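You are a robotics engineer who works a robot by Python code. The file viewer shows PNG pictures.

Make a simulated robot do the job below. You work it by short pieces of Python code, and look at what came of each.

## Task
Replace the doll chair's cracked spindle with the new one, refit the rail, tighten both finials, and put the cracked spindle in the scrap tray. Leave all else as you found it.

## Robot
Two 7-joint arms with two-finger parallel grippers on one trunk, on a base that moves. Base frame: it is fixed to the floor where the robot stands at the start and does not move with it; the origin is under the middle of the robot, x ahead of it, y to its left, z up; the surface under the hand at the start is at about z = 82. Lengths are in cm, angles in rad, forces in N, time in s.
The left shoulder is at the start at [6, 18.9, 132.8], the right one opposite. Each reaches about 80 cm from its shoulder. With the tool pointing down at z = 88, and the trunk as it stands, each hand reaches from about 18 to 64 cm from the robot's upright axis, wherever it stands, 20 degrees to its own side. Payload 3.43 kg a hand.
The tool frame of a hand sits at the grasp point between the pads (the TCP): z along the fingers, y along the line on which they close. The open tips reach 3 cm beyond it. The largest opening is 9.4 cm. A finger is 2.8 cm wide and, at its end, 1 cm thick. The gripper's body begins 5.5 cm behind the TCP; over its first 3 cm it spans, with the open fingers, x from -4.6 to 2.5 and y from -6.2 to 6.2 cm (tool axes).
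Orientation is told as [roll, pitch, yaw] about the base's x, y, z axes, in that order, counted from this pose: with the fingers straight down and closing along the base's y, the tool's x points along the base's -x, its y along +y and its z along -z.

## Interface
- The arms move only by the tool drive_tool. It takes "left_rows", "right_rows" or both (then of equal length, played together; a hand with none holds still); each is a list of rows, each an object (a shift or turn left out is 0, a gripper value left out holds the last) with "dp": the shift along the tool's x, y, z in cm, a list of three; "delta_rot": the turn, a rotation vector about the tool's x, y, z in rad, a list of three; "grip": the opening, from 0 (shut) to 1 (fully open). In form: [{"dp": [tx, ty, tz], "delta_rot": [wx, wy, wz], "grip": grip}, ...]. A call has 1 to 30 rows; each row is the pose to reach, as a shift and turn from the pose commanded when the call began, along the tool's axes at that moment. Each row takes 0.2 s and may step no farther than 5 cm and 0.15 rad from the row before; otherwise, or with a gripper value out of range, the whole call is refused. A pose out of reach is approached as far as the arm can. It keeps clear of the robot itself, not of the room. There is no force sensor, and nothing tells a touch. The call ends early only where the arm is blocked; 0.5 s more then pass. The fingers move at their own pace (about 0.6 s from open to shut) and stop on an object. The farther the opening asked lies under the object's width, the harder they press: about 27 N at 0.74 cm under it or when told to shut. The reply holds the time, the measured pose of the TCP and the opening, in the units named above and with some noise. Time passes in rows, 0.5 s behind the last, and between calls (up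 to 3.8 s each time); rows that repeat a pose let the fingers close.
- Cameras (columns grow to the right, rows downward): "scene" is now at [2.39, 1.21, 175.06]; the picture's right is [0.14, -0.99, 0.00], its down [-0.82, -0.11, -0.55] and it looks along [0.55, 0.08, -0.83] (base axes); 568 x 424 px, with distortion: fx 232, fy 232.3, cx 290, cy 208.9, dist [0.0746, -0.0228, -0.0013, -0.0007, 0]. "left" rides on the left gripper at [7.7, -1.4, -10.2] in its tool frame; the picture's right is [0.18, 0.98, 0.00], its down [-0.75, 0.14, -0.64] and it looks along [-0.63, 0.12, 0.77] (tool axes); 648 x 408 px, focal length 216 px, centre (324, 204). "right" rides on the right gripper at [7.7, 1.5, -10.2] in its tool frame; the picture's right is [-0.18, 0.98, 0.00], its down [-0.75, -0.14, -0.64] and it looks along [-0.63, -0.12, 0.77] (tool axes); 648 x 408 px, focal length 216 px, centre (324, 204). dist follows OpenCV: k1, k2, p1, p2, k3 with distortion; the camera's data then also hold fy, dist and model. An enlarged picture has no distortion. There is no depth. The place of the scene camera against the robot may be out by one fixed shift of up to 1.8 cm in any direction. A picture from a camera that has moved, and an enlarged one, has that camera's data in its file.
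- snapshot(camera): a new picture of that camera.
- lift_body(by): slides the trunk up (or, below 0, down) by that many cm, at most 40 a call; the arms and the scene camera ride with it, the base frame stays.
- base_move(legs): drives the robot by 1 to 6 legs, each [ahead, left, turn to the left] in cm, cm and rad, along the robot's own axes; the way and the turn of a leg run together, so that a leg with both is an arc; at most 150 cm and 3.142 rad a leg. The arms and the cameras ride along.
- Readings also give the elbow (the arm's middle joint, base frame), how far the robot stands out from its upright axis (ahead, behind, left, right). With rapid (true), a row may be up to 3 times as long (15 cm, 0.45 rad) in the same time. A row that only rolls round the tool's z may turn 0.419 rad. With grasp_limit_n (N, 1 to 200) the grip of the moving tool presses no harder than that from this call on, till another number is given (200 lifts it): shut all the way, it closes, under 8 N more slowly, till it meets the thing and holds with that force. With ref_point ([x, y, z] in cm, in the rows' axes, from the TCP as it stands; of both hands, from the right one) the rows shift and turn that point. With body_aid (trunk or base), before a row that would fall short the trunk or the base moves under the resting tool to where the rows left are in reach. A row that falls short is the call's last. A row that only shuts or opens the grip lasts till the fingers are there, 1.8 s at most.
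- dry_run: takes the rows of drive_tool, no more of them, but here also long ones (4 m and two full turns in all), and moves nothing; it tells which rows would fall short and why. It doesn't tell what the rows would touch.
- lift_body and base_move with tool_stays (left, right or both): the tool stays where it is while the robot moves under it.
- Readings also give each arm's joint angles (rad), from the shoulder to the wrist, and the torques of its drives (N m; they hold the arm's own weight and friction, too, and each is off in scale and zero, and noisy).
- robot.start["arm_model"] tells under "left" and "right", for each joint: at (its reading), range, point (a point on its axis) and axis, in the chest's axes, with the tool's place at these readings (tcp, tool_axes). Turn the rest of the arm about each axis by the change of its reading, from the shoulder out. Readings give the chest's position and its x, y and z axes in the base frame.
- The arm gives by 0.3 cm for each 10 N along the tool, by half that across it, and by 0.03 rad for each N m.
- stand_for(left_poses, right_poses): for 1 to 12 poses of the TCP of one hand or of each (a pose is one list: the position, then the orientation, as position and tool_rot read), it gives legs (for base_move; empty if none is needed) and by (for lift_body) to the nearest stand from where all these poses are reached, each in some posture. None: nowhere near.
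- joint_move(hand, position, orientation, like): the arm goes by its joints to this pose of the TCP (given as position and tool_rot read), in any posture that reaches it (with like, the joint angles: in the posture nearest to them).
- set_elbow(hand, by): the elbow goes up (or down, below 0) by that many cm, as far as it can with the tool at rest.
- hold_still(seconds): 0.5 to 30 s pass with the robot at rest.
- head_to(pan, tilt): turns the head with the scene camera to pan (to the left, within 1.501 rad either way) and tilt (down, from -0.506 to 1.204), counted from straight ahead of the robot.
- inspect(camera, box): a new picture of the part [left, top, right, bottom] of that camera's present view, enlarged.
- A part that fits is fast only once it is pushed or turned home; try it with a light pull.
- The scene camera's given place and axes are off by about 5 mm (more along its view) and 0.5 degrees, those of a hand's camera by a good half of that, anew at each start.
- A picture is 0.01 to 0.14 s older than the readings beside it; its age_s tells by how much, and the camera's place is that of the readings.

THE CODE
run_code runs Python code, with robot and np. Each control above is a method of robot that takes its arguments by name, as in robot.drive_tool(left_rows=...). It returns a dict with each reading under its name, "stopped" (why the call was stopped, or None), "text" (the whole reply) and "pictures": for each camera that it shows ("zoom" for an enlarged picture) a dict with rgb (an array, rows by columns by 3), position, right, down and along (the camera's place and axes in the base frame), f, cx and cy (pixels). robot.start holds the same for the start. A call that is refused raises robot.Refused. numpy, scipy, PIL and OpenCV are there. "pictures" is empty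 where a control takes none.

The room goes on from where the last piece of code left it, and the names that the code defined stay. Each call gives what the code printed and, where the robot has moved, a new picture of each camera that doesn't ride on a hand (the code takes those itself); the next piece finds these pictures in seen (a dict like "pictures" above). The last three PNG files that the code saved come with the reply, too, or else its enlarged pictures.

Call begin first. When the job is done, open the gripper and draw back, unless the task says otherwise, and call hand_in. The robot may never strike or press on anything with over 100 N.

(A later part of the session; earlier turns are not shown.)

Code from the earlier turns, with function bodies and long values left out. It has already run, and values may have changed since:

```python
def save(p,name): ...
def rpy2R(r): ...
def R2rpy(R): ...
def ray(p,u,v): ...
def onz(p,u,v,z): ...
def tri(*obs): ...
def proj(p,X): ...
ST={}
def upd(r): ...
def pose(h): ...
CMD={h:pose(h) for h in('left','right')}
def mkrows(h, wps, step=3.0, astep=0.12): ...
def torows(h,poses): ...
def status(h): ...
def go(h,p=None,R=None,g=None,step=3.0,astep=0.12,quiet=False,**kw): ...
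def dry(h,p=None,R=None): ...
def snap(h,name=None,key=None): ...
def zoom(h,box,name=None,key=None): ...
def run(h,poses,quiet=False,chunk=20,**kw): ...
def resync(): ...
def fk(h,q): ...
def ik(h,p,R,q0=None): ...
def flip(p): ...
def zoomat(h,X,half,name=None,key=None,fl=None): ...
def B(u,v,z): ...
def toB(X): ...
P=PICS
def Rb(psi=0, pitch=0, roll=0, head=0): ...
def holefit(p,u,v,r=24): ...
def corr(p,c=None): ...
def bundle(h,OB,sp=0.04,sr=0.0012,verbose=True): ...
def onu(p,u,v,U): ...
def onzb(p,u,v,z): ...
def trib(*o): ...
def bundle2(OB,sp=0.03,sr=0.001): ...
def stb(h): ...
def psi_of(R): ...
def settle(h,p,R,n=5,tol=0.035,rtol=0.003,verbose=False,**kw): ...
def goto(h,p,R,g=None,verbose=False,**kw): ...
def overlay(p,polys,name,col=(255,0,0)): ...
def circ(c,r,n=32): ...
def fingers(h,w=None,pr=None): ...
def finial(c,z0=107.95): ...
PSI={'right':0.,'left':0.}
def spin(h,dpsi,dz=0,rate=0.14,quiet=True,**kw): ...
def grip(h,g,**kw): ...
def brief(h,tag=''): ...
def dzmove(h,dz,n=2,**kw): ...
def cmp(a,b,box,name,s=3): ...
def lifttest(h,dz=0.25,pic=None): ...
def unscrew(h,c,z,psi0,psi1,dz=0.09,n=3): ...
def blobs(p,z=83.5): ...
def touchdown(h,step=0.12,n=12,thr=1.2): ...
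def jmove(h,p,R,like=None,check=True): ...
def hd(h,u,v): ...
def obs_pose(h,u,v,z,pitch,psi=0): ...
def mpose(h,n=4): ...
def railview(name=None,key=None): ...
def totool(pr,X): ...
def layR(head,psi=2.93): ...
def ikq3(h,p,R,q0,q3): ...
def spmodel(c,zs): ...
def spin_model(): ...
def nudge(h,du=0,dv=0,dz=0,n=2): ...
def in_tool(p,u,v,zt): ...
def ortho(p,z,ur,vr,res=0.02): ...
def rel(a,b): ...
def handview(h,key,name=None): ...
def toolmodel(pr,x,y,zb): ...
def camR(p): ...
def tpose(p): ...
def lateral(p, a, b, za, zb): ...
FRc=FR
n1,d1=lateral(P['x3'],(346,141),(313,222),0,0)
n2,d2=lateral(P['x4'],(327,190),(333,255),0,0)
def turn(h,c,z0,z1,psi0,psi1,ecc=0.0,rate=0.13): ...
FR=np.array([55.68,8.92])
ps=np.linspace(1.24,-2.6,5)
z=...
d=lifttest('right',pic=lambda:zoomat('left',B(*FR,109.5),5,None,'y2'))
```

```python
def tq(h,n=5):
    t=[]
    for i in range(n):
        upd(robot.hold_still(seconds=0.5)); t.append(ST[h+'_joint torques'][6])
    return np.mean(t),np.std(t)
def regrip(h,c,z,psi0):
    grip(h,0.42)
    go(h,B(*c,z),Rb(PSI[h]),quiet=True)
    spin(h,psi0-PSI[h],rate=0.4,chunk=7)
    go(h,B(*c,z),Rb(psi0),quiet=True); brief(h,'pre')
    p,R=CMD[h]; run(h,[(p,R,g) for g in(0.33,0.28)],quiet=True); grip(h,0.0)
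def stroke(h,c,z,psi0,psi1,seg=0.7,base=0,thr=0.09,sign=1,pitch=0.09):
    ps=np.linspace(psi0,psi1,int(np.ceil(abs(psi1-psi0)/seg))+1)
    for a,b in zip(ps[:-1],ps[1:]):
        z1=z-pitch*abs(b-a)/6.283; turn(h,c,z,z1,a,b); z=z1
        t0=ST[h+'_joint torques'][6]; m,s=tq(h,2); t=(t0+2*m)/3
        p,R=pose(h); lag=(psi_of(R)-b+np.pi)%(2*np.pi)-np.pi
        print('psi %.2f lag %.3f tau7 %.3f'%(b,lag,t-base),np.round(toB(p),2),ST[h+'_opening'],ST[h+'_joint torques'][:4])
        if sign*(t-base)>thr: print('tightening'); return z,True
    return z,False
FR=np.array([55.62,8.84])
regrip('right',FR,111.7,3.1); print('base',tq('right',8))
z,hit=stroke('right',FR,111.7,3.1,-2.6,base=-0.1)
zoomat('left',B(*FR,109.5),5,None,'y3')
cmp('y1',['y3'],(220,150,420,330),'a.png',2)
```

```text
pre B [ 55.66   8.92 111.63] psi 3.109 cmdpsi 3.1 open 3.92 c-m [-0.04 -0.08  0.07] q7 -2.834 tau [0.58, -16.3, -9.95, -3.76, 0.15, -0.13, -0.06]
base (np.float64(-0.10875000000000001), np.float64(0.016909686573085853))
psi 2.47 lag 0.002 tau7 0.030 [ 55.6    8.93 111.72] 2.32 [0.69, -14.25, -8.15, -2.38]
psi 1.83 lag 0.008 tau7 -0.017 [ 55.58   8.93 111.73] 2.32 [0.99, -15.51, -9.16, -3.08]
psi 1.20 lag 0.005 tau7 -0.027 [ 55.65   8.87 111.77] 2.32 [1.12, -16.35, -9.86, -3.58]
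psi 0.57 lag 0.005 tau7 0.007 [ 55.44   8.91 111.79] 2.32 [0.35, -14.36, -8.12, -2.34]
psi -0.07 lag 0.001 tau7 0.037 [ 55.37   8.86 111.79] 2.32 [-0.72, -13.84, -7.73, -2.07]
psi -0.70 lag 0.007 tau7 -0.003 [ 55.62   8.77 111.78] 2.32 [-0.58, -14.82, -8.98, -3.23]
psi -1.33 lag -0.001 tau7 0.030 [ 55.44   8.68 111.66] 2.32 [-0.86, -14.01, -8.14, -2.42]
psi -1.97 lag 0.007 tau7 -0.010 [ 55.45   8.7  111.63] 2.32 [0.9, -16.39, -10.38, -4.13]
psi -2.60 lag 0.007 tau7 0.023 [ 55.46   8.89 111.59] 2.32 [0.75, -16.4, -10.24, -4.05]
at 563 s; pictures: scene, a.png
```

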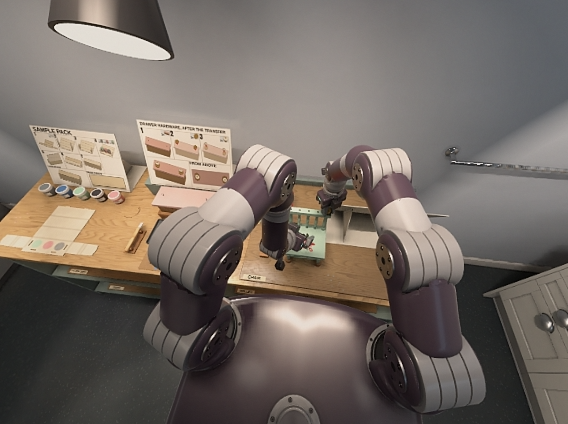

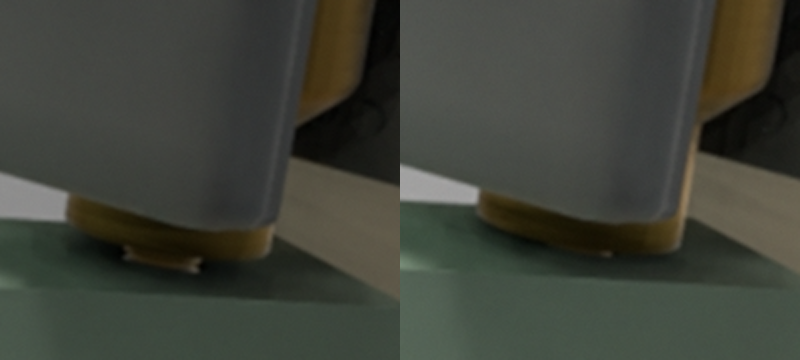

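```python
FR=np.array([55.6,8.86])
for k in range(2):
    z=111.65-0.08*k
    regrip('right',FR,z,3.1)
    z,hit=stroke('right',FR,z,3.1,-2.6,seg=0.5,base=-0.1,thr=0.075)
    zoomat('left',B(*FR,109.5),5,None,'y%d'%(4+k))
    if hit: break
cmp('y3',['y%d'%(4+i) for i in range(k+1)],(220,150,420,330),'a.png',2)
print(PSI,z)
```

```text
pre B [ 55.48   8.86 111.7 ] psi 3.103 cmdpsi 3.1 open 3.93 c-m [ 0.12 -0.   -0.05] q7 -2.82 tau [0.64, -16.36, -10.07, -3.61, 0.12, -0.11, -0.07]
psi 2.62 lag 0.002 tau7 -0.020 [ 55.51   9.   111.58] 2.34 [-0.33, -14.47, -8.55, -2.68]
psi 2.15 lag 0.003 tau7 0.020 [ 55.52   9.   111.57] 2.34 [0.58, -14.55, -8.81, -3.13]
psi 1.68 lag 0.007 tau7 0.003 [ 55.53   8.99 111.56] 2.34 [0.49, -14.21, -8.11, -2.28]
psi 1.20 lag 0.003 tau7 0.043 [ 55.54   8.98 111.56] 2.34 [0.45, -13.93, -7.67, -1.98]
psi 0.73 lag 0.004 tau7 0.017 [ 55.51   8.97 111.58] 2.34 [0.41, -13.74, -7.63, -1.97]
psi 0.25 lag 0.006 tau7 0.037 [ 55.36   8.91 111.7 ] 2.34 [-0.51, -13.79, -7.78, -2.02]
psi -0.23 lag 0.001 tau7 0.037 [ 55.51   8.71 111.68] 2.34 [-0.67, -13.89, -7.91, -2.18]
psi -0.70 lag 0.002 tau7 0.010 [ 55.5    8.76 111.76] 2.34 [-0.57, -13.79, -7.78, -2.1]
psi -1.18 lag 0.002 tau7 0.027 [ 55.48   8.76 111.74] 2.34 [-0.46, -14.16, -8.42, -2.69]
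psi -1.65 lag 0.004 tau7 0.027 [ 55.52   8.75 111.71] 2.34 [-0.53, -14.61, -8.59, -2.8]
psi -2.13 lag 0.002 tau7 -0.037 [ 55.4    8.7  111.67] 2.34 [-0.16, -16.21, -10.1, -3.92]
psi -2.60 lag 0.006 tau7 0.010 [ 55.53   8.91 111.56] 2.34 [0.67, -14.97, -9.2, -3.47]
pre B [ 55.44   8.75 111.6 ] psi 3.104 cmdpsi 3.1 open 3.92 c-m [ 0.16  0.11 -0.03] q7 -2.826 tau [0.53, -16.3, -9.85, -3.61, 0.12, -0.1, -0.06]
psi 2.62 lag 0.005 tau7 -0.007 [ 55.42   8.78 111.59] 2.31 [0.78, -16.38, -10.2, -3.9]
psi 2.15 lag 0.003 tau7 -0.027 [ 55.43   8.97 111.67] 2.31 [0.68, -16.44, -10.22, -4.02]
psi 1.68 lag 0.000 tau7 0.010 [ 55.42   8.97 111.66] 2.31 [0.28, -14.24, -8.15, -2.33]
psi 1.20 lag 0.000 tau7 0.010 [ 55.42   8.97 111.67] 2.31 [0.37, -14.32, -8.08, -2.2]
psi 0.73 lag 0.000 tau7 0.010 [ 55.45   8.95 111.66] 2.31 [0.31, -14.09, -8.14, -2.29]
psi 0.25 lag 0.002 tau7 0.010 [ 55.52   8.89 111.57] 2.31 [0.63, -16.22, -10.22, -3.9]
psi -0.23 lag 0.008 tau7 0.013 [ 55.46   8.87 111.6 ] 2.31 [0.19, -15.52, -9.4, -3.17]
psi -0.70 lag 0.005 tau7 0.080 [ 55.46   8.91 111.62] 2.31 [-0.95, -14.44, -8.5, -2.66]
tightening
{'right': np.float64(-0.7000000000000002), 'left': 0} 111.51556740410633
at 620 s; pictures: scene, a.png
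```

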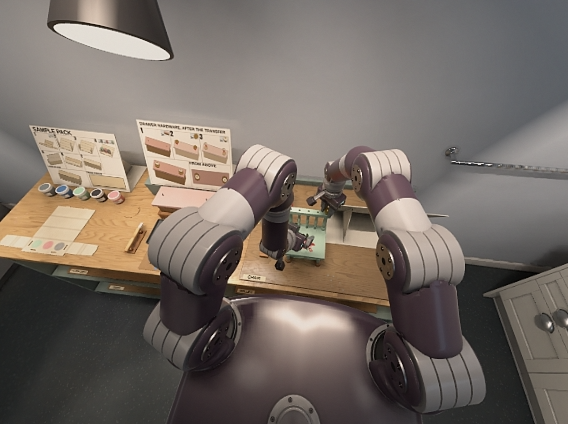

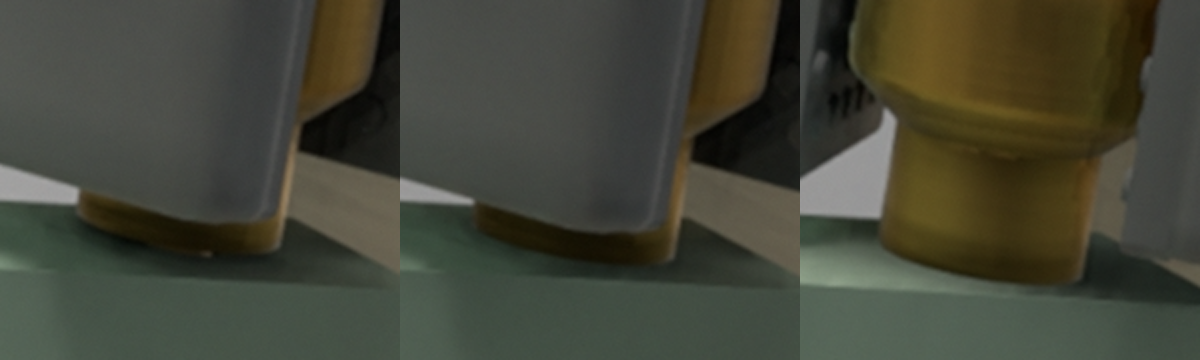

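```python
def snug(h,c,z,base,sign,target,psimin,step=0.1,n=14):
    for i in range(n):
        a=PSI[h]; b=a-step
        if b<psimin: print('wrist end'); return False
        turn(h,c,z,z,a,b,rate=0.05)
        t0=ST[h+'_joint torques'][6]; m,s=tq(h,4); t=sign*((t0+4*m)/5-base)
        p,R=pose(h); lag=(psi_of(R)-b+np.pi)%(2*np.pi)-np.pi
        print('psi %.2f lag %.3f tau7 %.3f (first %.2f)'%(b,lag,t,sign*(t0-base)),np.round(toB(p),2),ST[h+'_opening'],ST[h+'_joint torques'][:4])
        if t>target: return True
    return False
print(snug('right',FR,z,-0.1,1,0.17,-2.6))
zoomat('left',B(*FR,109.5),5,'a.png','y6')
```

```text
psi -0.80 lag 0.001 tau7 0.058 (first 0.11) [ 55.54   8.91 111.57] 2.31 [-0.71, -14.69, -8.63, -2.67]
psi -0.90 lag 0.005 tau7 0.088 (first 0.11) [ 55.53   8.84 111.54] 2.31 [-0.92, -14.7, -8.49, -2.71]
psi -1.00 lag 0.004 tau7 0.074 (first 0.16) [ 55.58   8.89 111.55] 2.31 [0.02, -16.15, -10.12, -3.92]
psi -1.10 lag 0.005 tau7 0.072 (first 0.15) [ 55.58   8.81 111.5 ] 2.31 [0.77, -16.4, -10.31, -4.1]
psi -1.20 lag 0.006 tau7 0.062 (first 0.13) [ 55.53   8.81 111.53] 2.31 [-0.54, -14.78, -9.31, -3.17]
psi -1.30 lag 0.005 tau7 0.072 (first 0.14) [ 55.51   8.85 111.54] 2.31 [-0.59, -15.78, -8.9, -2.77]
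psi -1.40 lag 0.007 tau7 0.046 (first 0.17) [ 55.53   8.87 111.51] 2.31 [-0.76, -14.37, -8.71, -3.27]
psi -1.50 lag 0.005 tau7 0.122 (first 0.20) [ 55.5    8.83 111.51] 2.31 [-0.76, -14.85, -8.25, -2.38]
psi -1.60 lag 0.007 tau7 0.110 (first 0.22) [ 55.51   8.84 111.49] 2.29 [0.71, -15.21, -9.13, -3.24]
psi -1.70 lag 0.004 tau7 0.080 (first 0.20) [ 55.62   8.87 111.6 ] 2.33 [0.43, -13.61, -7.74, -2.31]
psi -1.80 lag 0.005 tau7 0.102 (first 0.22) [ 55.46   8.92 111.54] 2.33 [0.54, -15.67, -9.1, -2.86]
psi -1.90 lag 0.004 tau7 0.090 (first 0.25) [ 55.56   8.8  111.54] 2.33 [0.83, -17.17, -10.51, -3.89]
psi -2.00 lag 0.006 tau7 0.140 (first 0.20) [ 55.56   8.83 111.54] 2.33 [0.61, -17.22, -10.21, -3.5]
psi -2.10 lag 0.003 tau7 0.118 (first 0.23) [ 55.52   8.83 111.56] 2.34 [0.65, -15.45, -9.01, -2.77]
False
at 662 s; pictures: scene, a.png
```

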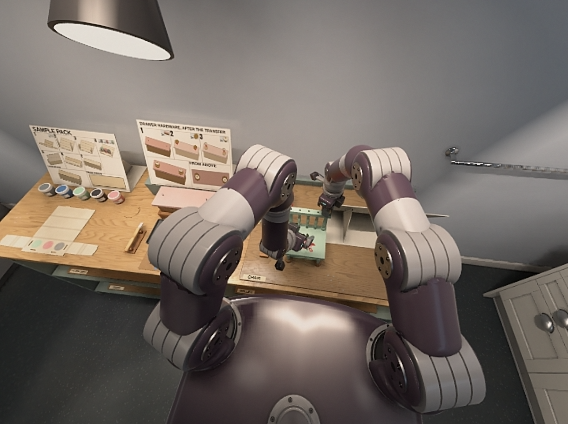

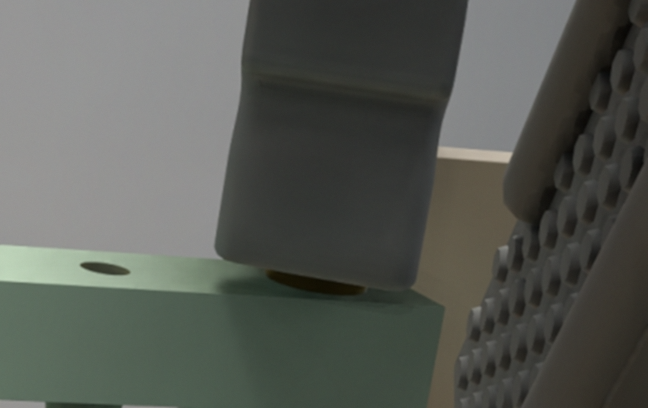

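```python
turn('right',FR,z,z,PSI['right'],-2.55,rate=0.1); brief('right')
p,R=CMD['right']; run('right',[(p,R,g) for g in(0.22,0.28,0.35,0.45)],quiet=True)
dzmove('right',4,n=4); dzmove('right',3,n=2)
spin('right',2.55,rate=0.4,chunk=7)
zoomat('left',B(*FR,109.5),5,None,'y7')
overlay(P['y7'],finial((55.55,8.88)),'b.png'); save(P['y7'],'a.png')
zoomat('right',B(55.5,13,108),9,'c.png','q4')
```

```text
B [ 55.36   8.75 111.4 ] psi -2.543 cmdpsi -2.55 open 2.34 c-m [0.24 0.11 0.12] q7 2.82 tau [0.84, -15.87, -10.15, -3.94, 0.31, 0.04, 0.14]
at 668 s; pictures: scene, b.png, a.png, c.png
```

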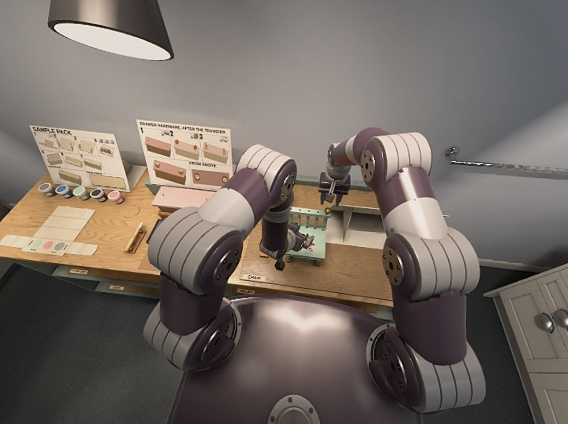

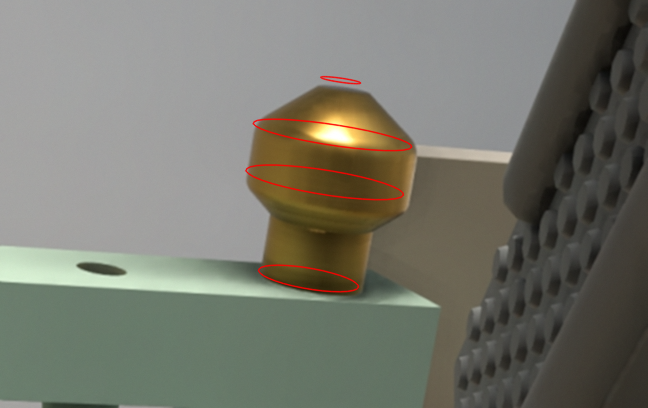

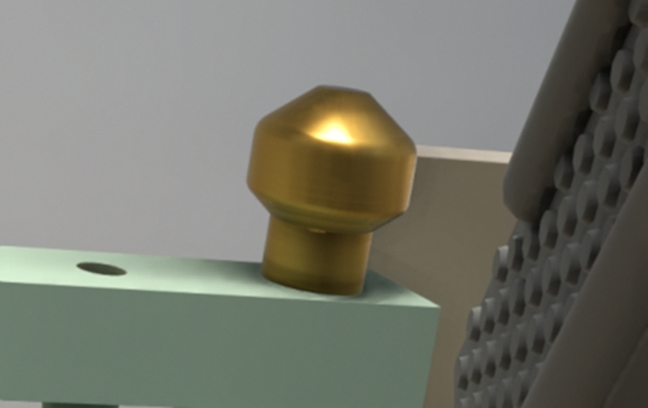

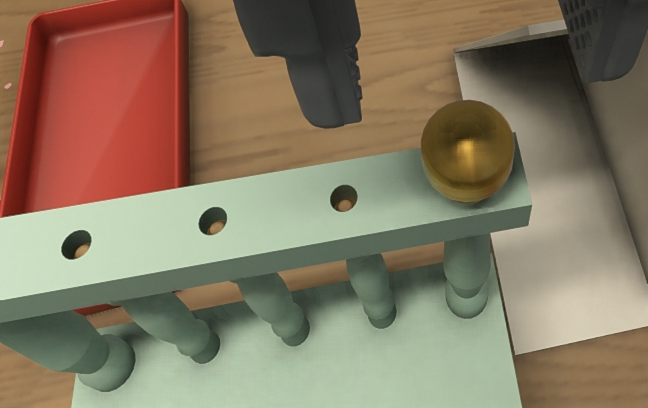

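```python
go('right',B(48,2,120),Rb(0),g=1.0,quiet=True); PSI['right']=0
p_,R_=obs_pose('left',43,24,117,-0.7); go('left',p_,R_,step=1.5,quiet=True)
jmove('left',B(50,33,120),Rb(0),like=[-0.02,0.8,0,1.9,0,0.5,0.02]); PSI['left']=0
p_,R_=obs_pose('right',44,6,120,0); go('right',p_,R_,quiet=True)
p_,R_=obs_pose('right',43,10,116,-0.7); jmove('right',p_,R_,like=[0.4,0.5,0.8,2.0,0,-0.85,0])
p_,R_=obs_pose('right',43,12.5,111.5,-0.7); go('right',p_,R_,step=1,quiet=True); stb('right')
LP=np.array([55.3,33.48]); RL=Rb(-np.pi/2)
go('left',B(*LP,114),RL,g=0.45,quiet=True); PSI['left']=-np.pi/2
go('left',B(*LP,92),RL,quiet=True)
goto('left',B(*LP,90.3),RL,step=1)
zoomat('left',B(*LP,85),6,None,'fl1')
overlay(P['fl1'],fingers('left',pr=tpose(P['fl1']))+finial(LP,83.05),'a.png')
```

```text
q [-0.01   0.794 -0.031  1.852  0.001  0.525  0.011] 4.2189314314526387e-07 
 [[ 42.957  23.939 117.259]
 [ 45.405  25.35  116.633]
 [ 47.356  27.038 116.586]
 [ 48.778  28.926 117.132]
 [ 49.66   30.938 118.273]
 [ 50.     33.    120.   ]]
left B [ 50.009  32.976 120.07 ] tilt(u,v) [-0.002  0.   ] psi -0.005 open 9.37 cmd-meas [-0.009  0.024 -0.07 ] q [-0.01, 0.703, 0.14, 1.763, 0.003, 0.534, 0.005] tau [0.13, -12.97, -7.57, -3.53, -0.05, -0.1, 0.03]
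q [-0.385  0.44   0.755  2.029 -0.007 -0.783 -0.002] 3.969866692061748e-06 
 [[ 43.555   6.136 119.861]
 [ 43.975   7.105 117.783]
 [ 44.145   8.002 116.359]
 [ 44.047   8.799 115.594]
 [ 43.668   9.473 115.479]
 [ 43.     10.    116.   ]]
right B [ 42.987  10.093 116.06 ] tilt(u,v) [0.597 0.241] psi 0.387 open 9.38 cmd-meas [ 0.013 -0.093 -0.06 ] q [-0.396, 0.431, 0.768, 2.025, 0.009, -0.782, 0.0] tau [0.23, -9.73, -7.2, -1.38, 0.13, -0.66, -0.11]
right B [ 43.079  12.486 111.8  ] tilt(u,v) [0.578 0.275] psi 0.449 open 9.38 cmd-meas [-0.079  0.014 -0.3  ] q [-0.461, 0.581, 0.799, 1.888, 0.012, -0.826, -0.003] tau [0.26, -10.62, -7.01, -1.15, 0.22, -0.77, -0.07]
left B [55.398 33.457 90.3  ] tilt(u,v) [-0.004  0.003] psi -1.568 open 4.18 cmd-meas [-0.115  0.07  -0.   ] q [-0.002, 1.716, 0.084, 0.829, -0.007, 0.515, -1.559] tau [0.28, -15.84, -7.86, -3.59, 0.0, -0.04, 0.0]
at 688 s; pictures: scene, a.png
```

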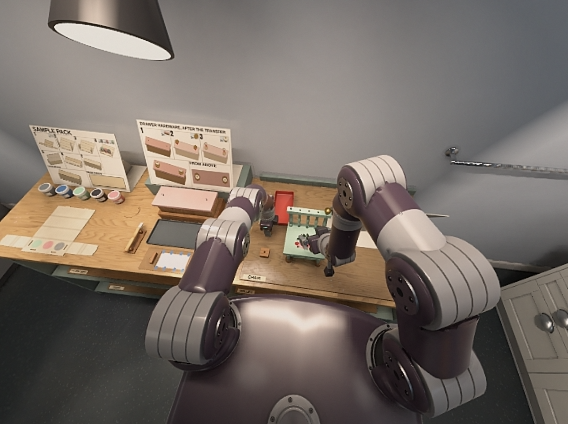

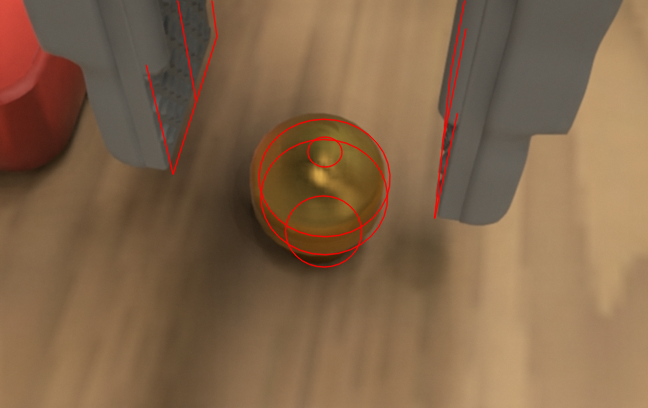

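```python
LP=np.array([55.38,33.44])
go('left',B(*LP,86.7),RL,step=1,quiet=True); brief('left')
handview('left','fl2'); overlay(P['fl2'],toolmodel(tpose(P['fl2']),0,0,3.6),'a.png')
p,R=CMD['left']; run('left',[(p,R,g) for g in(0.36,0.3,0.27)],quiet=True); grip('left',0.0); brief('left')
dzmove('left',3,n=4)
handview('left','fl3'); overlay(P['fl3'],toolmodel(tpose(P['fl3']),0,0,3.6),'a.png')
go('left',B(*LP,117),RL,quiet=True)
FL=np.array([55.5,23.28]); PL=0.52-np.pi/2-0.18
go('left',B(*FL,117),Rb(PL),quiet=True); PSI['left']=PL
go('left',B(*FL,113.5),Rb(PL),step=1,quiet=True); brief('left')
zoomat('right',B(*FL,109.5),5,'b.png','z1'); zoomat('left',B(*FL,109.3),4,'c.png','z2')
```

```text
B [55.38 33.23 86.63] psi -1.569 cmdpsi -1.571 open 4.18 c-m [0.   0.21 0.07] q7 -1.557 tau [0.74, -15.5, -8.09, -4.09, 0.01, -0.01, -0.03]
 B [55.4  33.19 86.6 ] psi -1.568 cmdpsi -1.571 open 2.3 c-m [-0.02  0.25  0.1 ] q7 -1.557 tau [0.45, -15.9, -7.47, -3.49, 0.02, -0.14, -0.01]
 B [ 55.32  23.16 113.36] psi -1.23 cmdpsi -1.231 open 2.33 c-m [0.18 0.12 0.14] q7 -1.019 tau [0.49, -16.17, -8.46, -3.65, 0.06, -0.07, -0.01]
at 698 s; pictures: scene, a.png, b.png, c.png
```

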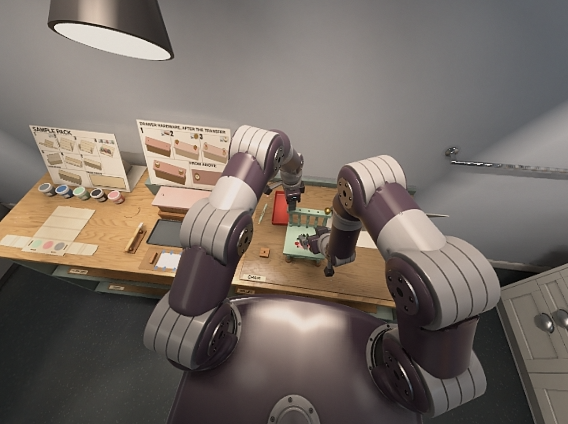

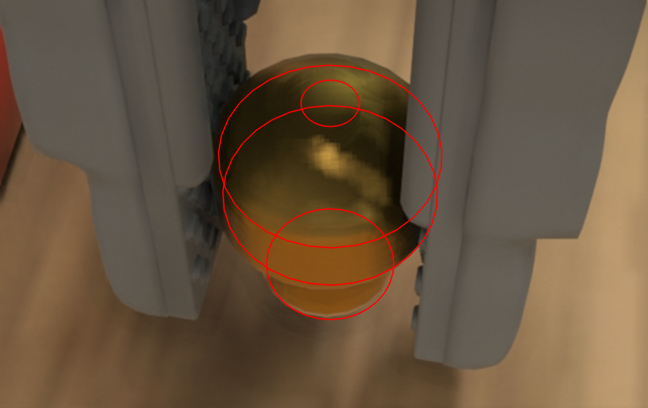

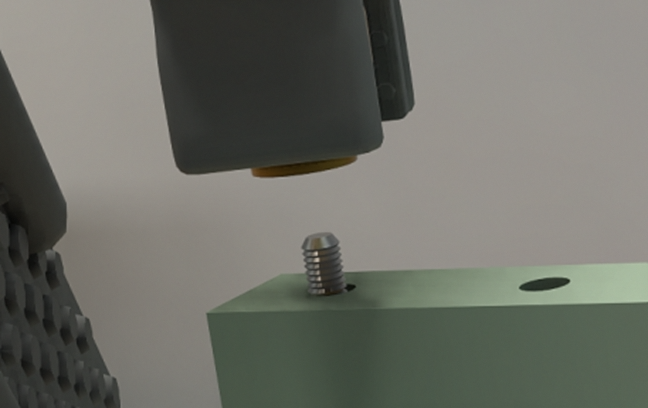

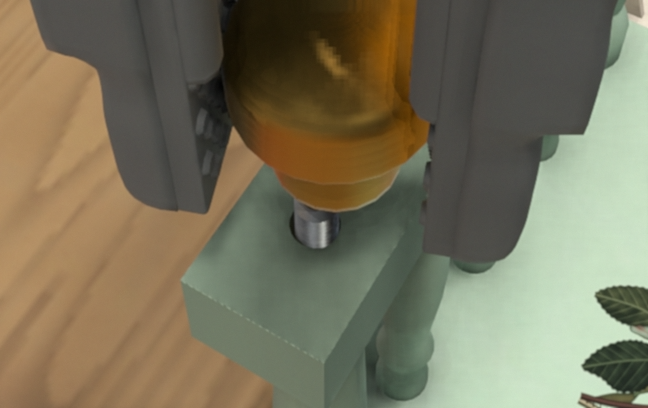

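```python
FRc=FL
n1,d1=lateral(P['z1'],(305,168),(321,245),0,0); n2,d2=lateral(P['z2'],(337,160),(315,225),0,0)
d=np.linalg.solve(np.array([n1,n2]),[d1,d2]); print(n1,d1,n2,d2,d)
print(trib(('z1',326,291),('z2',315,228)))
nudge('left',d[0],d[1],-0.55,n=3)
zoomat('right',B(*FL,109.5),5,'a.png','z3'); zoomat('left',B(*FL,109.3),4,'b.png','z4')
```

```text
[ 0.52  -0.854] 0.05322396209858245 [-0.871 -0.492] -0.2848786022771384 [0.27  0.102]
(array([ 55.623,  23.373, 108.006]), array([0.028, 0.028]))
 B [ 55.71  23.38 112.92] psi -1.23 cmdpsi -1.231 open 2.33 c-m [ 0.06 -0.    0.03] q7 -1.023 tau [0.01, -15.89, -8.67, -4.28, -0.01, -0.07, 0.03]
at 699 s; pictures: scene, a.png, b.png
```

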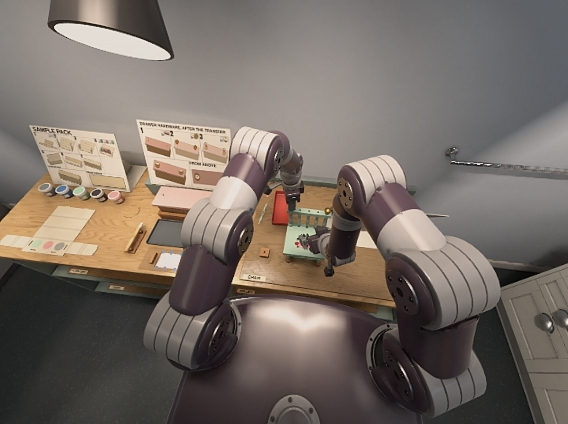

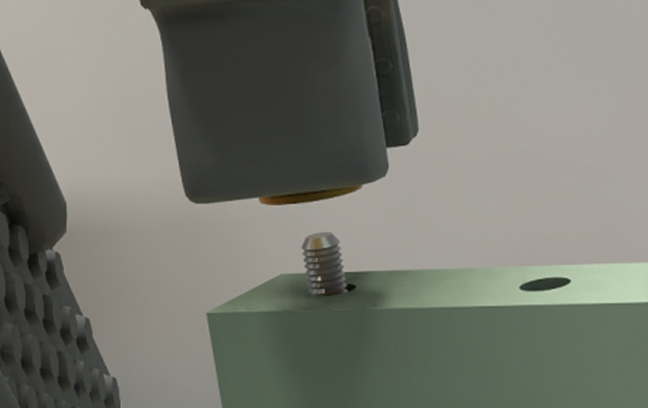

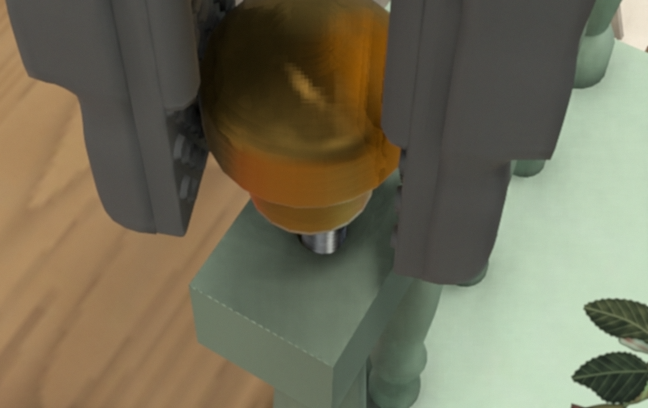

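```python
nudge('left',-0.07,-0.08,-0.25)
zoomat('right',B(*FL,109.5),5,None,'z5'); zoomat('left',B(*FL,109.3),4,None,'z6')
for i in range(9):
    nudge('left',0,0,-0.16)
    if ST['left_joint torques'][1]>-14.2: print('load'); break
zoomat('right',B(*FL,109.5),5,None,'z7'); zoomat('left',B(*FL,109.3),4,None,'z8')
cmp('z5',['z6','z7','z8'],(220,130,420,330),'a.png',1.5)
```

```text
B [ 55.67  23.45 112.39] psi -1.23 cmdpsi -1.231 open 2.33 c-m [ 0.03 -0.15  0.31] q7 -1.023 tau [0.07, -16.36, -8.51, -3.69, 0.02, -0.09, 0.01]
 B [ 55.69  23.26 112.42] psi -1.23 cmdpsi -1.231 open 2.33 c-m [0.01 0.04 0.12] q7 -1.023 tau [0.28, -16.28, -8.48, -3.74, 0.0, -0.08, 0.01]
 B [ 55.82  23.33 112.27] psi -1.23 cmdpsi -1.231 open 2.33 c-m [-0.12 -0.03  0.11] q7 -1.023 tau [0.47, -16.12, -8.67, -4.01, 0.03, -0.1, -0.02]
 B [ 55.78  23.39 112.26] psi -1.23 cmdpsi -1.231 open 2.33 c-m [-0.08 -0.09 -0.04] q7 -1.023 tau [0.51, -14.48, -8.3, -3.87, 0.12, -0.16, -0.04]
 B [ 55.8   23.39 112.26] psi -1.23 cmdpsi -1.231 open 2.33 c-m [-0.1  -0.09 -0.2 ] q7 -1.025 tau [0.19, -13.36, -7.69, -3.56, 0.03, -0.24, -0.01]
load
at 702 s; pictures: scene, a.png
```

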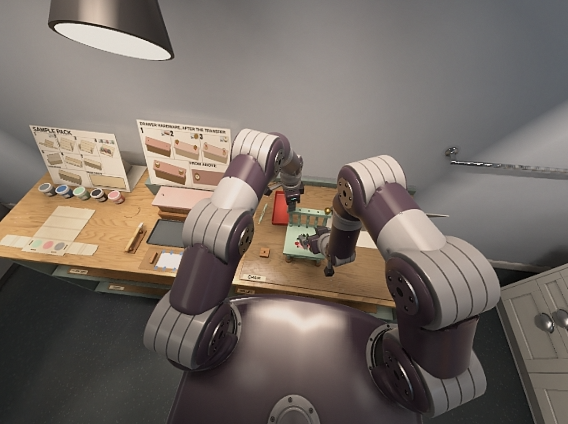

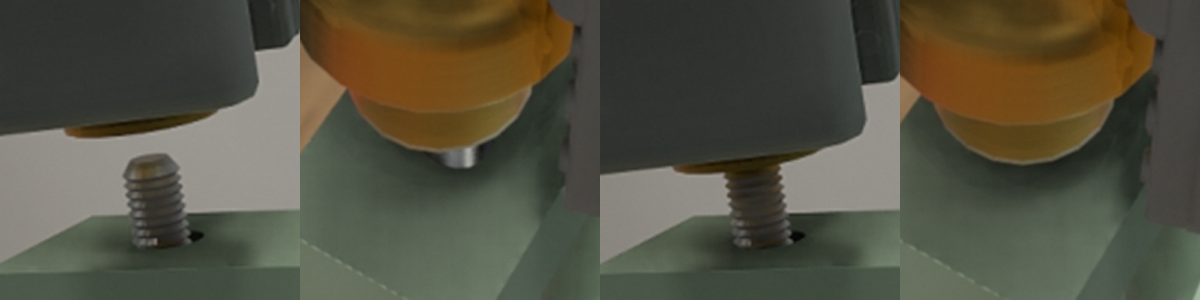

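```python
nudge('left',0,0,0.6)
nudge('left',-0.09,-0.12,0.0)
zoomat('right',B(*FL,109.5),5,None,'z5'); zoomat('left',B(*FL,109.3),4,None,'z6')
for i in range(9):
    nudge('left',0,0,-0.16)
    if ST['left_joint torques'][1]>-14.2: print('load'); break
zoomat('right',B(*FL,109.5),5,None,'z7'); zoomat('left',B(*FL,109.3),4,None,'z8')
cmp('z5',['z6','z7','z8'],(220,130,420,330),'a.png',1.5)
```

```text
B [ 55.62  23.24 112.76] psi -1.23 cmdpsi -1.231 open 2.33 c-m [ 0.08  0.06 -0.1 ] q7 -1.023 tau [0.4, -15.41, -8.92, -4.15, 0.08, 0.05, -0.03]
 B [ 55.71  23.14 112.81] psi -1.23 cmdpsi -1.231 open 2.33 c-m [-0.1   0.04 -0.15] q7 -1.021 tau [0.14, -15.29, -8.84, -4.18, 0.0, 0.05, -0.01]
 B [ 55.72  23.01 112.52] psi -1.23 cmdpsi -1.231 open 2.33 c-m [-0.11  0.17 -0.02] q7 -1.018 tau [0.41, -15.56, -8.54, -4.09, 0.08, -0.1, -0.04]
 B [ 55.65  23.2  112.37] psi -1.23 cmdpsi -1.231 open 2.33 c-m [-0.04 -0.02 -0.03] q7 -1.021 tau [0.49, -15.79, -8.66, -4.07, 0.03, -0.1, -0.01]
 B [ 55.67  23.21 112.2 ] psi -1.23 cmdpsi -1.231 open 2.33 c-m [-0.06 -0.02 -0.02] q7 -1.019 tau [-0.13, -15.21, -8.39, -3.94, 0.08, -0.14, 0.0]
 B [ 55.66  23.19 112.19] psi -1.23 cmdpsi -1.231 open 2.33 c-m [-0.05 -0.01 -0.17] q7 -1.019 tau [-0.66, -13.86, -6.81, -2.73, 0.1, 0.2, 0.03]
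load
at 706 s; pictures: scene, a.png
```

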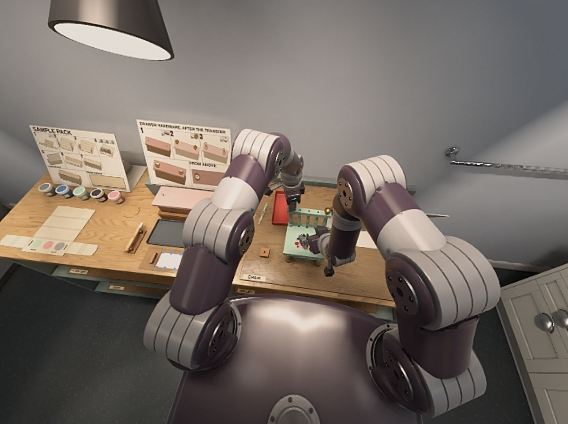

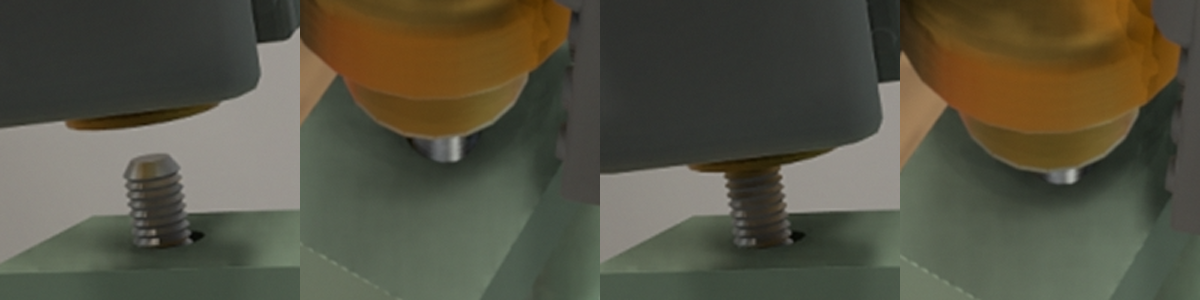

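```python
nudge('left',-0.16,0.03,0.03,n=3)
zoomat('right',B(*FL,109.5),5,None,'z5'); zoomat('left',B(*FL,109.3),4,None,'z6')
for i in range(7):
    nudge('left',0,0,-0.13)
    if ST['left_joint torques'][1]>-13.6: print('load'); break
zoomat('right',B(*FL,109.5),5,None,'z7'); zoomat('left',B(*FL,109.3),4,None,'z8')
cmp('z5',['z6','z7','z8'],(220,130,420,330),'a.png',1.5)
```

```text
B [ 55.48  23.17 112.06] psi -1.23 cmdpsi -1.231 open 2.33 c-m [-0.03  0.04 -0.01] q7 -1.019 tau [0.28, -15.75, -8.64, -3.86, 0.01, 0.08, -0.01]
 B [ 55.49  23.18 112.01] psi -1.23 cmdpsi -1.231 open 2.33 c-m [-0.04  0.03 -0.09] q7 -1.021 tau [0.27, -15.94, -8.53, -3.89, 0.01, -0.12, 0.03]
 B [ 55.65  23.16 111.95] psi -1.23 cmdpsi -1.231 open 2.33 c-m [-0.2   0.05 -0.16] q7 -1.021 tau [0.38, -16.01, -8.62, -3.91, 0.04, -0.1, -0.01]
 B [ 55.49  23.3  111.76] psi -1.23 cmdpsi -1.231 open 2.33 c-m [-0.04 -0.08 -0.1 ] q7 -1.018 tau [-0.72, -15.42, -8.07, -3.29, 0.2, 0.34, 0.03]
 B [ 55.34  23.21 111.58] psi -1.23 cmdpsi -1.231 open 2.33 c-m [ 0.11  0.   -0.05] q7 -1.018 tau [-0.02, -13.47, -7.26, -2.65, 0.29, 0.56, -0.03]
load
at 710 s; pictures: scene, a.png
```

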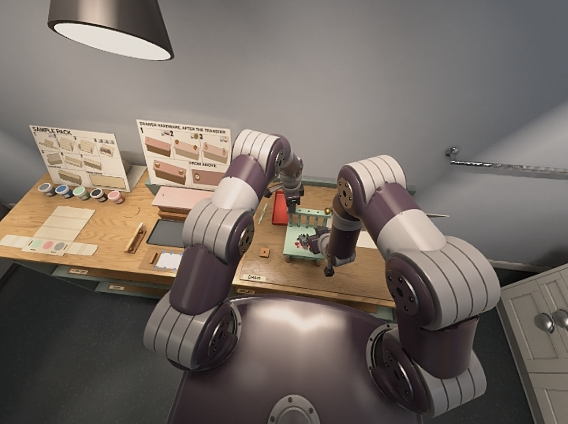

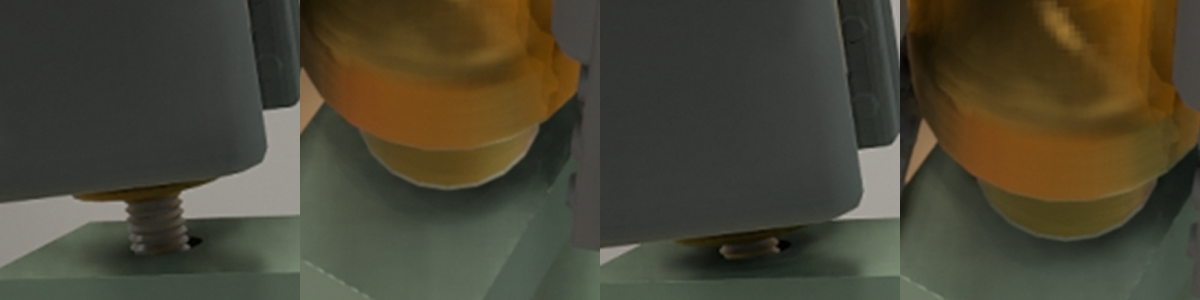

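```python
FL=np.array([55.5,23.23]); z=111.47
ps=np.linspace(PL,-3.08,3)
for a,b in zip(ps[:-1],ps[1:]):
    turn('left',FL,z,z-0.012,a,b); z-=0.012; brief('left')
zoomat('right',B(*FL,109.5),5,None,'y1')
dzmove('left',0.12); brief('left')
d=lifttest('left',pic=lambda:zoomat('right',B(*FL,109.5),5,None,'y2'))
cmp('z7',['y1','y2'],(220,180,420,360),'a.png',2)
```

```text
B [ 55.34  23.21 111.55] psi -2.152 cmdpsi -2.155 open 2.33 c-m [ 0.16  0.02 -0.09] q7 -1.934 tau [0.19, -14.46, -7.2, -2.91, 0.19, -0.01, -0.02]
 B [ 55.34  23.21 111.54] psi -3.082 cmdpsi -3.08 open 2.33 c-m [ 0.16  0.02 -0.09] q7 -2.859 tau [-1.43, -12.92, -6.65, -2.68, 0.46, 0.15, 0.02]
 B [ 55.35  23.2  111.54] psi -3.084 cmdpsi -3.08 open 2.33 c-m [0.15 0.03 0.03] q7 -2.861 tau [-0.9, -15.81, -8.33, -3.42, 0.31, 0.22, 0.03]
lift test: rose 0.2 of 0.25 dtau [-2.29 -1.51 -0.94]
at 716 s; pictures: scene, a.png
```

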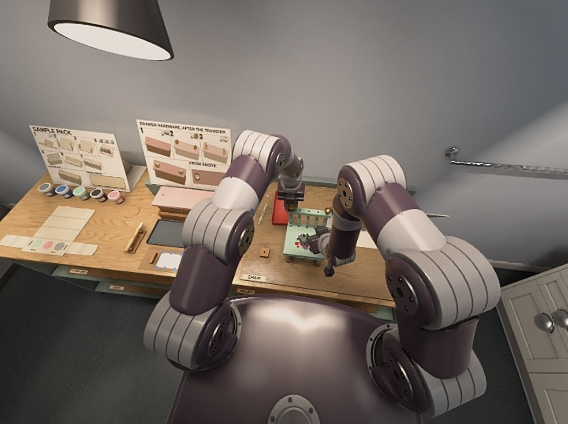

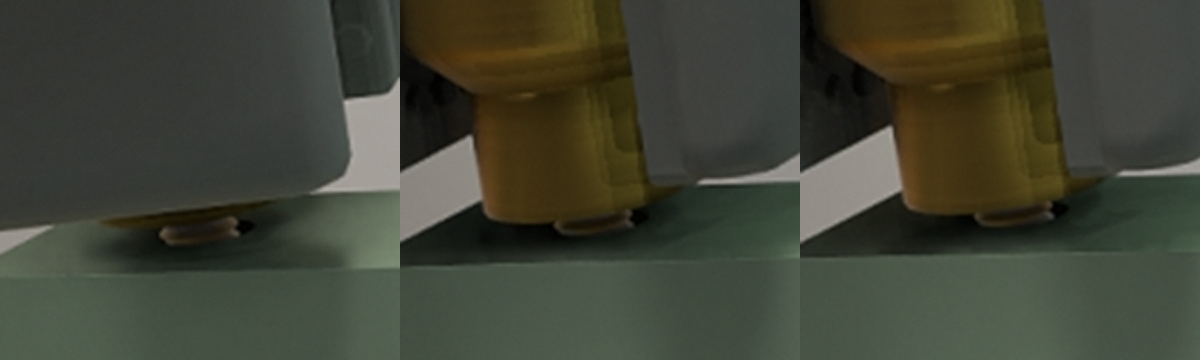

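```python
FL=np.array([55.52,23.24])
for k in range(3):
    z=111.78-0.08*k
    regrip('left',FL,z,2.62)
    if k==0: bl=tq('left',8); print('base',bl)
    z,hit=stroke('left',FL,z,2.62,-3.08,seg=0.95 if k<2 else 0.5,base=0.0,thr=0.085,sign=-1)
    zoomat('right',B(*FL,109.5),5,None,'y%d'%(4+k))
    if hit: break
cmp('y4',['y%d'%(4+i) for i in range(1,k+1)],(220,180,420,360),'a.png',2)
print(PSI,z)
```

```text
pre B [ 55.45  23.13 111.76] psi 2.623 cmdpsi 2.62 open 3.91 c-m [0.07 0.11 0.02] q7 2.838 tau [0.26, -15.82, -8.71, -3.96, 0.01, -0.09, -0.05]
base (np.float64(0.015000000000000001), np.float64(0.007071067811865476))
psi 1.81 lag 0.002 tau7 0.003 [ 55.46  23.15 111.71] 2.33 [0.46, -16.17, -9.05, -4.24]
psi 0.99 lag 0.005 tau7 0.027 [ 55.59  23.18 111.66] 2.33 [0.64, -17.28, -9.95, -4.75]
psi 0.18 lag -0.000 tau7 0.033 [ 55.52  23.3  111.86] 2.33 [0.77, -17.87, -10.26, -4.94]
psi -0.64 lag -0.001 tau7 0.010 [ 55.56  23.21 111.83] 2.33 [0.56, -17.38, -9.85, -4.74]
psi -1.45 lag 0.001 tau7 -0.020 [ 55.56  23.18 111.83] 2.33 [-0.39, -15.83, -8.78, -4.04]
psi -2.27 lag -0.000 tau7 -0.003 [ 55.5   23.4  111.68] 2.33 [0.27, -16.76, -9.49, -4.46]
psi -3.08 lag 0.001 tau7 0.013 [ 55.52  23.24 111.73] 2.33 [0.27, -17.35, -9.61, -4.52]
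pre B [ 55.5   23.35 111.69] psi 2.616 cmdpsi 2.62 open 3.93 c-m [ 0.02 -0.11  0.01] q7 2.834 tau [0.29, -15.91, -8.56, -3.8, 0.03, -0.09, -0.04]
psi 1.81 lag 0.003 tau7 -0.003 [ 55.55  23.27 111.79] 2.32 [-0.31, -15.64, -8.95, -4.18]
psi 0.99 lag 0.002 tau7 0.020 [ 55.5   23.34 111.59] 2.32 [-0.4, -15.44, -8.35, -3.61]
psi 0.18 lag 0.002 tau7 -0.027 [ 55.48  23.26 111.67] 2.32 [0.22, -16.58, -9.36, -4.27]
psi -0.64 lag -0.001 tau7 0.017 [ 55.53  23.28 111.7 ] 2.32 [0.42, -17.44, -9.8, -4.59]
psi -1.45 lag 0.003 tau7 0.030 [ 55.47  23.26 111.71] 2.32 [-0.17, -16.29, -9.01, -4.17]
psi -2.27 lag 0.001 tau7 0.023 [ 55.54  23.25 111.69] 2.32 [0.59, -17.57, -10.13, -4.98]
psi -3.08 lag 0.001 tau7 -0.003 [ 55.62  23.33 111.65] 2.32 [0.52, -17.42, -9.92, -4.71]
pre B [ 55.61  23.26 111.59] psi 2.623 cmdpsi 2.62 open 3.93 c-m [-0.09 -0.02  0.03] q7 2.84 tau [0.31, -15.74, -8.69, -3.88, 0.02, -0.08, -0.05]
psi 2.15 lag -0.001 tau7 0.017 [ 55.52  23.12 111.59] 2.31 [0.0, -16.03, -9.1, -4.19]
psi 1.67 lag -0.001 tau7 -0.003 [ 55.57  23.09 111.58] 2.31 [0.3, -16.02, -9.01, -4.11]
psi 1.20 lag -0.005 tau7 -0.003 [ 55.5   23.12 111.58] 2.31 [0.31, -15.95, -8.78, -4.1]
psi 0.72 lag -0.003 tau7 0.027 [ 55.52  23.12 111.57] 2.31 [0.01, -16.09, -8.81, -3.9]
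psi 0.25 lag -0.002 tau7 0.000 [ 55.37  23.27 111.62] 2.31 [-0.34, -15.47, -8.67, -4.09]
psi -0.23 lag -0.004 tau7 0.023 [ 55.58  23.31 111.54] 2.31 [0.57, -15.94, -8.93, -4.14]
psi -0.71 lag -0.002 tau7 0.020 [ 55.58  23.35 111.54] 2.31 [0.03, -16.01, -8.92, -4.11]
psi -1.18 lag -0.004 tau7 0.020 [ 55.57  23.35 111.53] 2.31 [-0.07, -15.5, -8.39, -3.5]
psi -1.66 lag -0.002 tau7 0.030 [ 55.54  23.35 111.52] 2.31 [-0.74, -14.08, -7.19, -2.61]
psi -2.13 lag -0.003 tau7 0.017 [ 55.42  23.28 111.54] 2.31 [0.47, -15.91, -8.97, -4.2]
psi -2.61 lag -0.003 tau7 -0.053 [ 55.56  23.16 111.51] 2.31 [0.35, -16.15, -9.05, -4.25]
psi -3.08 lag -0.002 tau7 -0.080 [ 55.51  23.39 111.6 ] 2.31 [-0.33, -15.02, -8.13, -3.36]
{'right': 0, 'left': np.float64(-3.08)} 111.5383511061595
at 809 s; pictures: scene, a.png
```

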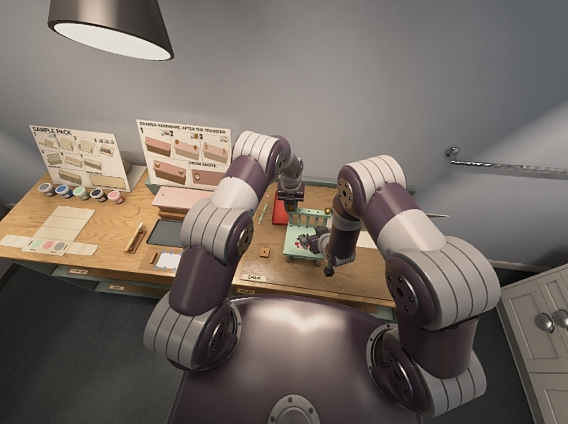

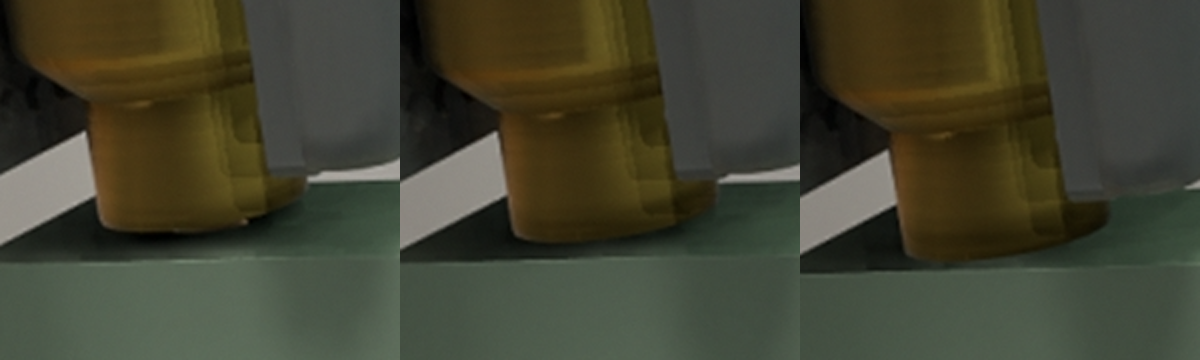

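```python
z=111.53
regrip('left',FL,z,1.0)
for i in range(16):
    a=PSI['left']; turn('left',FL,z,z,a,a-0.12,rate=0.06)
    p,R=pose('left'); print('psi %.2f lag %.3f tau7 %.2f'%(PSI['left'],psi_of(R)-PSI['left'],-(ST['left_joint torques'][6]-0.015)),np.round(toB(p),2),ST['left_opening'],ST['left_joint torques'][:4])
    if -(ST['left_joint torques'][6]-0.015)>0.3: break
```

```text
pre B [ 55.52  23.21 111.65] psi 1.0 cmdpsi 1.0 open 3.91 c-m [-0.    0.03 -0.12] q7 1.218 tau [0.25, -15.98, -8.63, -3.72, 0.05, -0.07, -0.04]
psi 0.88 lag 0.003 tau7 0.15 [ 55.53  23.22 111.65] 2.32 [0.46, -15.67, -8.63, -3.87]
psi 0.76 lag 0.003 tau7 0.17 [ 55.53  23.23 111.65] 2.32 [0.05, -15.59, -9.2, -4.49]
psi 0.64 lag 0.004 tau7 0.16 [ 55.55  23.25 111.65] 2.32 [0.29, -15.69, -9.26, -4.48]
psi 0.52 lag -0.001 tau7 0.18 [ 55.53  23.24 111.65] 2.32 [0.52, -15.76, -9.36, -4.49]
psi 0.40 lag 0.005 tau7 0.21 [ 55.44  23.17 111.5 ] 2.33 [0.18, -15.73, -9.33, -4.56]
psi 0.28 lag 0.007 tau7 0.20 [ 55.45  23.18 111.5 ] 2.33 [0.33, -15.69, -9.17, -4.55]
psi 0.16 lag 0.006 tau7 0.23 [ 55.53  23.22 111.57] 2.33 [0.94, -16.18, -8.84, -4.18]
psi 0.04 lag 0.004 tau7 0.24 [ 55.48  23.25 111.55] 2.33 [0.67, -15.45, -8.94, -4.16]
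psi -0.08 lag 0.001 tau7 0.22 [ 55.47  23.21 111.55] 2.33 [0.25, -15.58, -9.07, -4.26]
psi -0.20 lag 0.008 tau7 0.23 [ 55.52  23.21 111.55] 2.33 [0.03, -14.3, -8.23, -3.97]
psi -0.32 lag 0.006 tau7 0.28 [ 55.65  23.27 111.45] 2.31 [-0.28, -15.01, -7.61, -2.97]
psi -0.44 lag 0.002 tau7 0.23 [ 55.55  23.23 111.57] 2.31 [1.04, -15.57, -8.28, -3.7]
psi -0.56 lag 0.008 tau7 0.26 [ 55.59  23.18 111.57] 2.32 [0.35, -15.29, -8.78, -4.22]
psi -0.68 lag 0.012 tau7 0.29 [ 55.53  23.16 111.58] 2.31 [0.91, -15.67, -9.1, -4.33]
psi -0.80 lag 0.002 tau7 0.27 [ 55.49  23.14 111.58] 2.31 [-0.49, -15.84, -8.17, -3.3]
psi -0.92 lag 0.006 tau7 0.20 [ 55.53  23.13 111.57] 2.35 [0.1, -14.73, -7.89, -3.58]
at 827 s; pictures: scene
```

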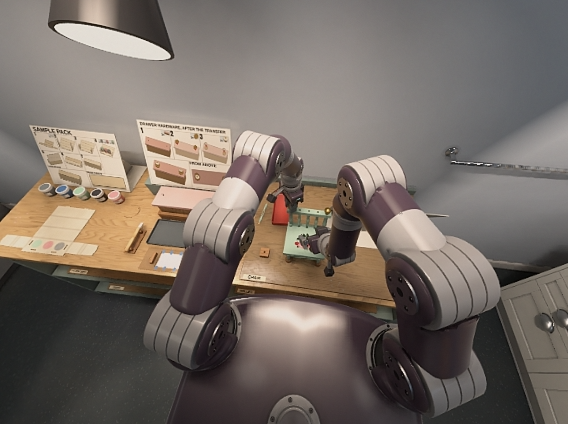

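```python
zoomat('right',B(*FL,109.5),5,None,'y1')
d=lifttest('left',pic=lambda:zoomat('right',B(*FL,109.5),5,None,'y2'))
turn('left',FL,z,z,PSI['left'],PSI['left']-0.12,rate=0.06); brief('left')
p,R=CMD['left']; run('left',[(p,R,g) for g in(0.22,0.28,0.35,0.45)],quiet=True)
dzmove('left',4,n=4); dzmove('left',3,n=2)
zoomat('right',B(*FL,109.5),5,None,'y3')
cmp('y1',['y2','y3'],(220,180,420,360),'a.png',2)
zoomat('right',B(55.5,17,104),13,'b.png','fin1')
```

```text
lift test: rose 0.01 of 0.25 dtau [-1.63 -0.78 -0.05]
 B [ 55.57  23.36 111.6 ] psi -1.032 cmdpsi -1.04 open 2.35 c-m [-0.05 -0.12 -0.07] q7 -0.81 tau [0.26, -14.21, -6.83, -2.31, -0.26, 0.31, -0.2]
at 832 s; pictures: scene, a.png, b.png
```

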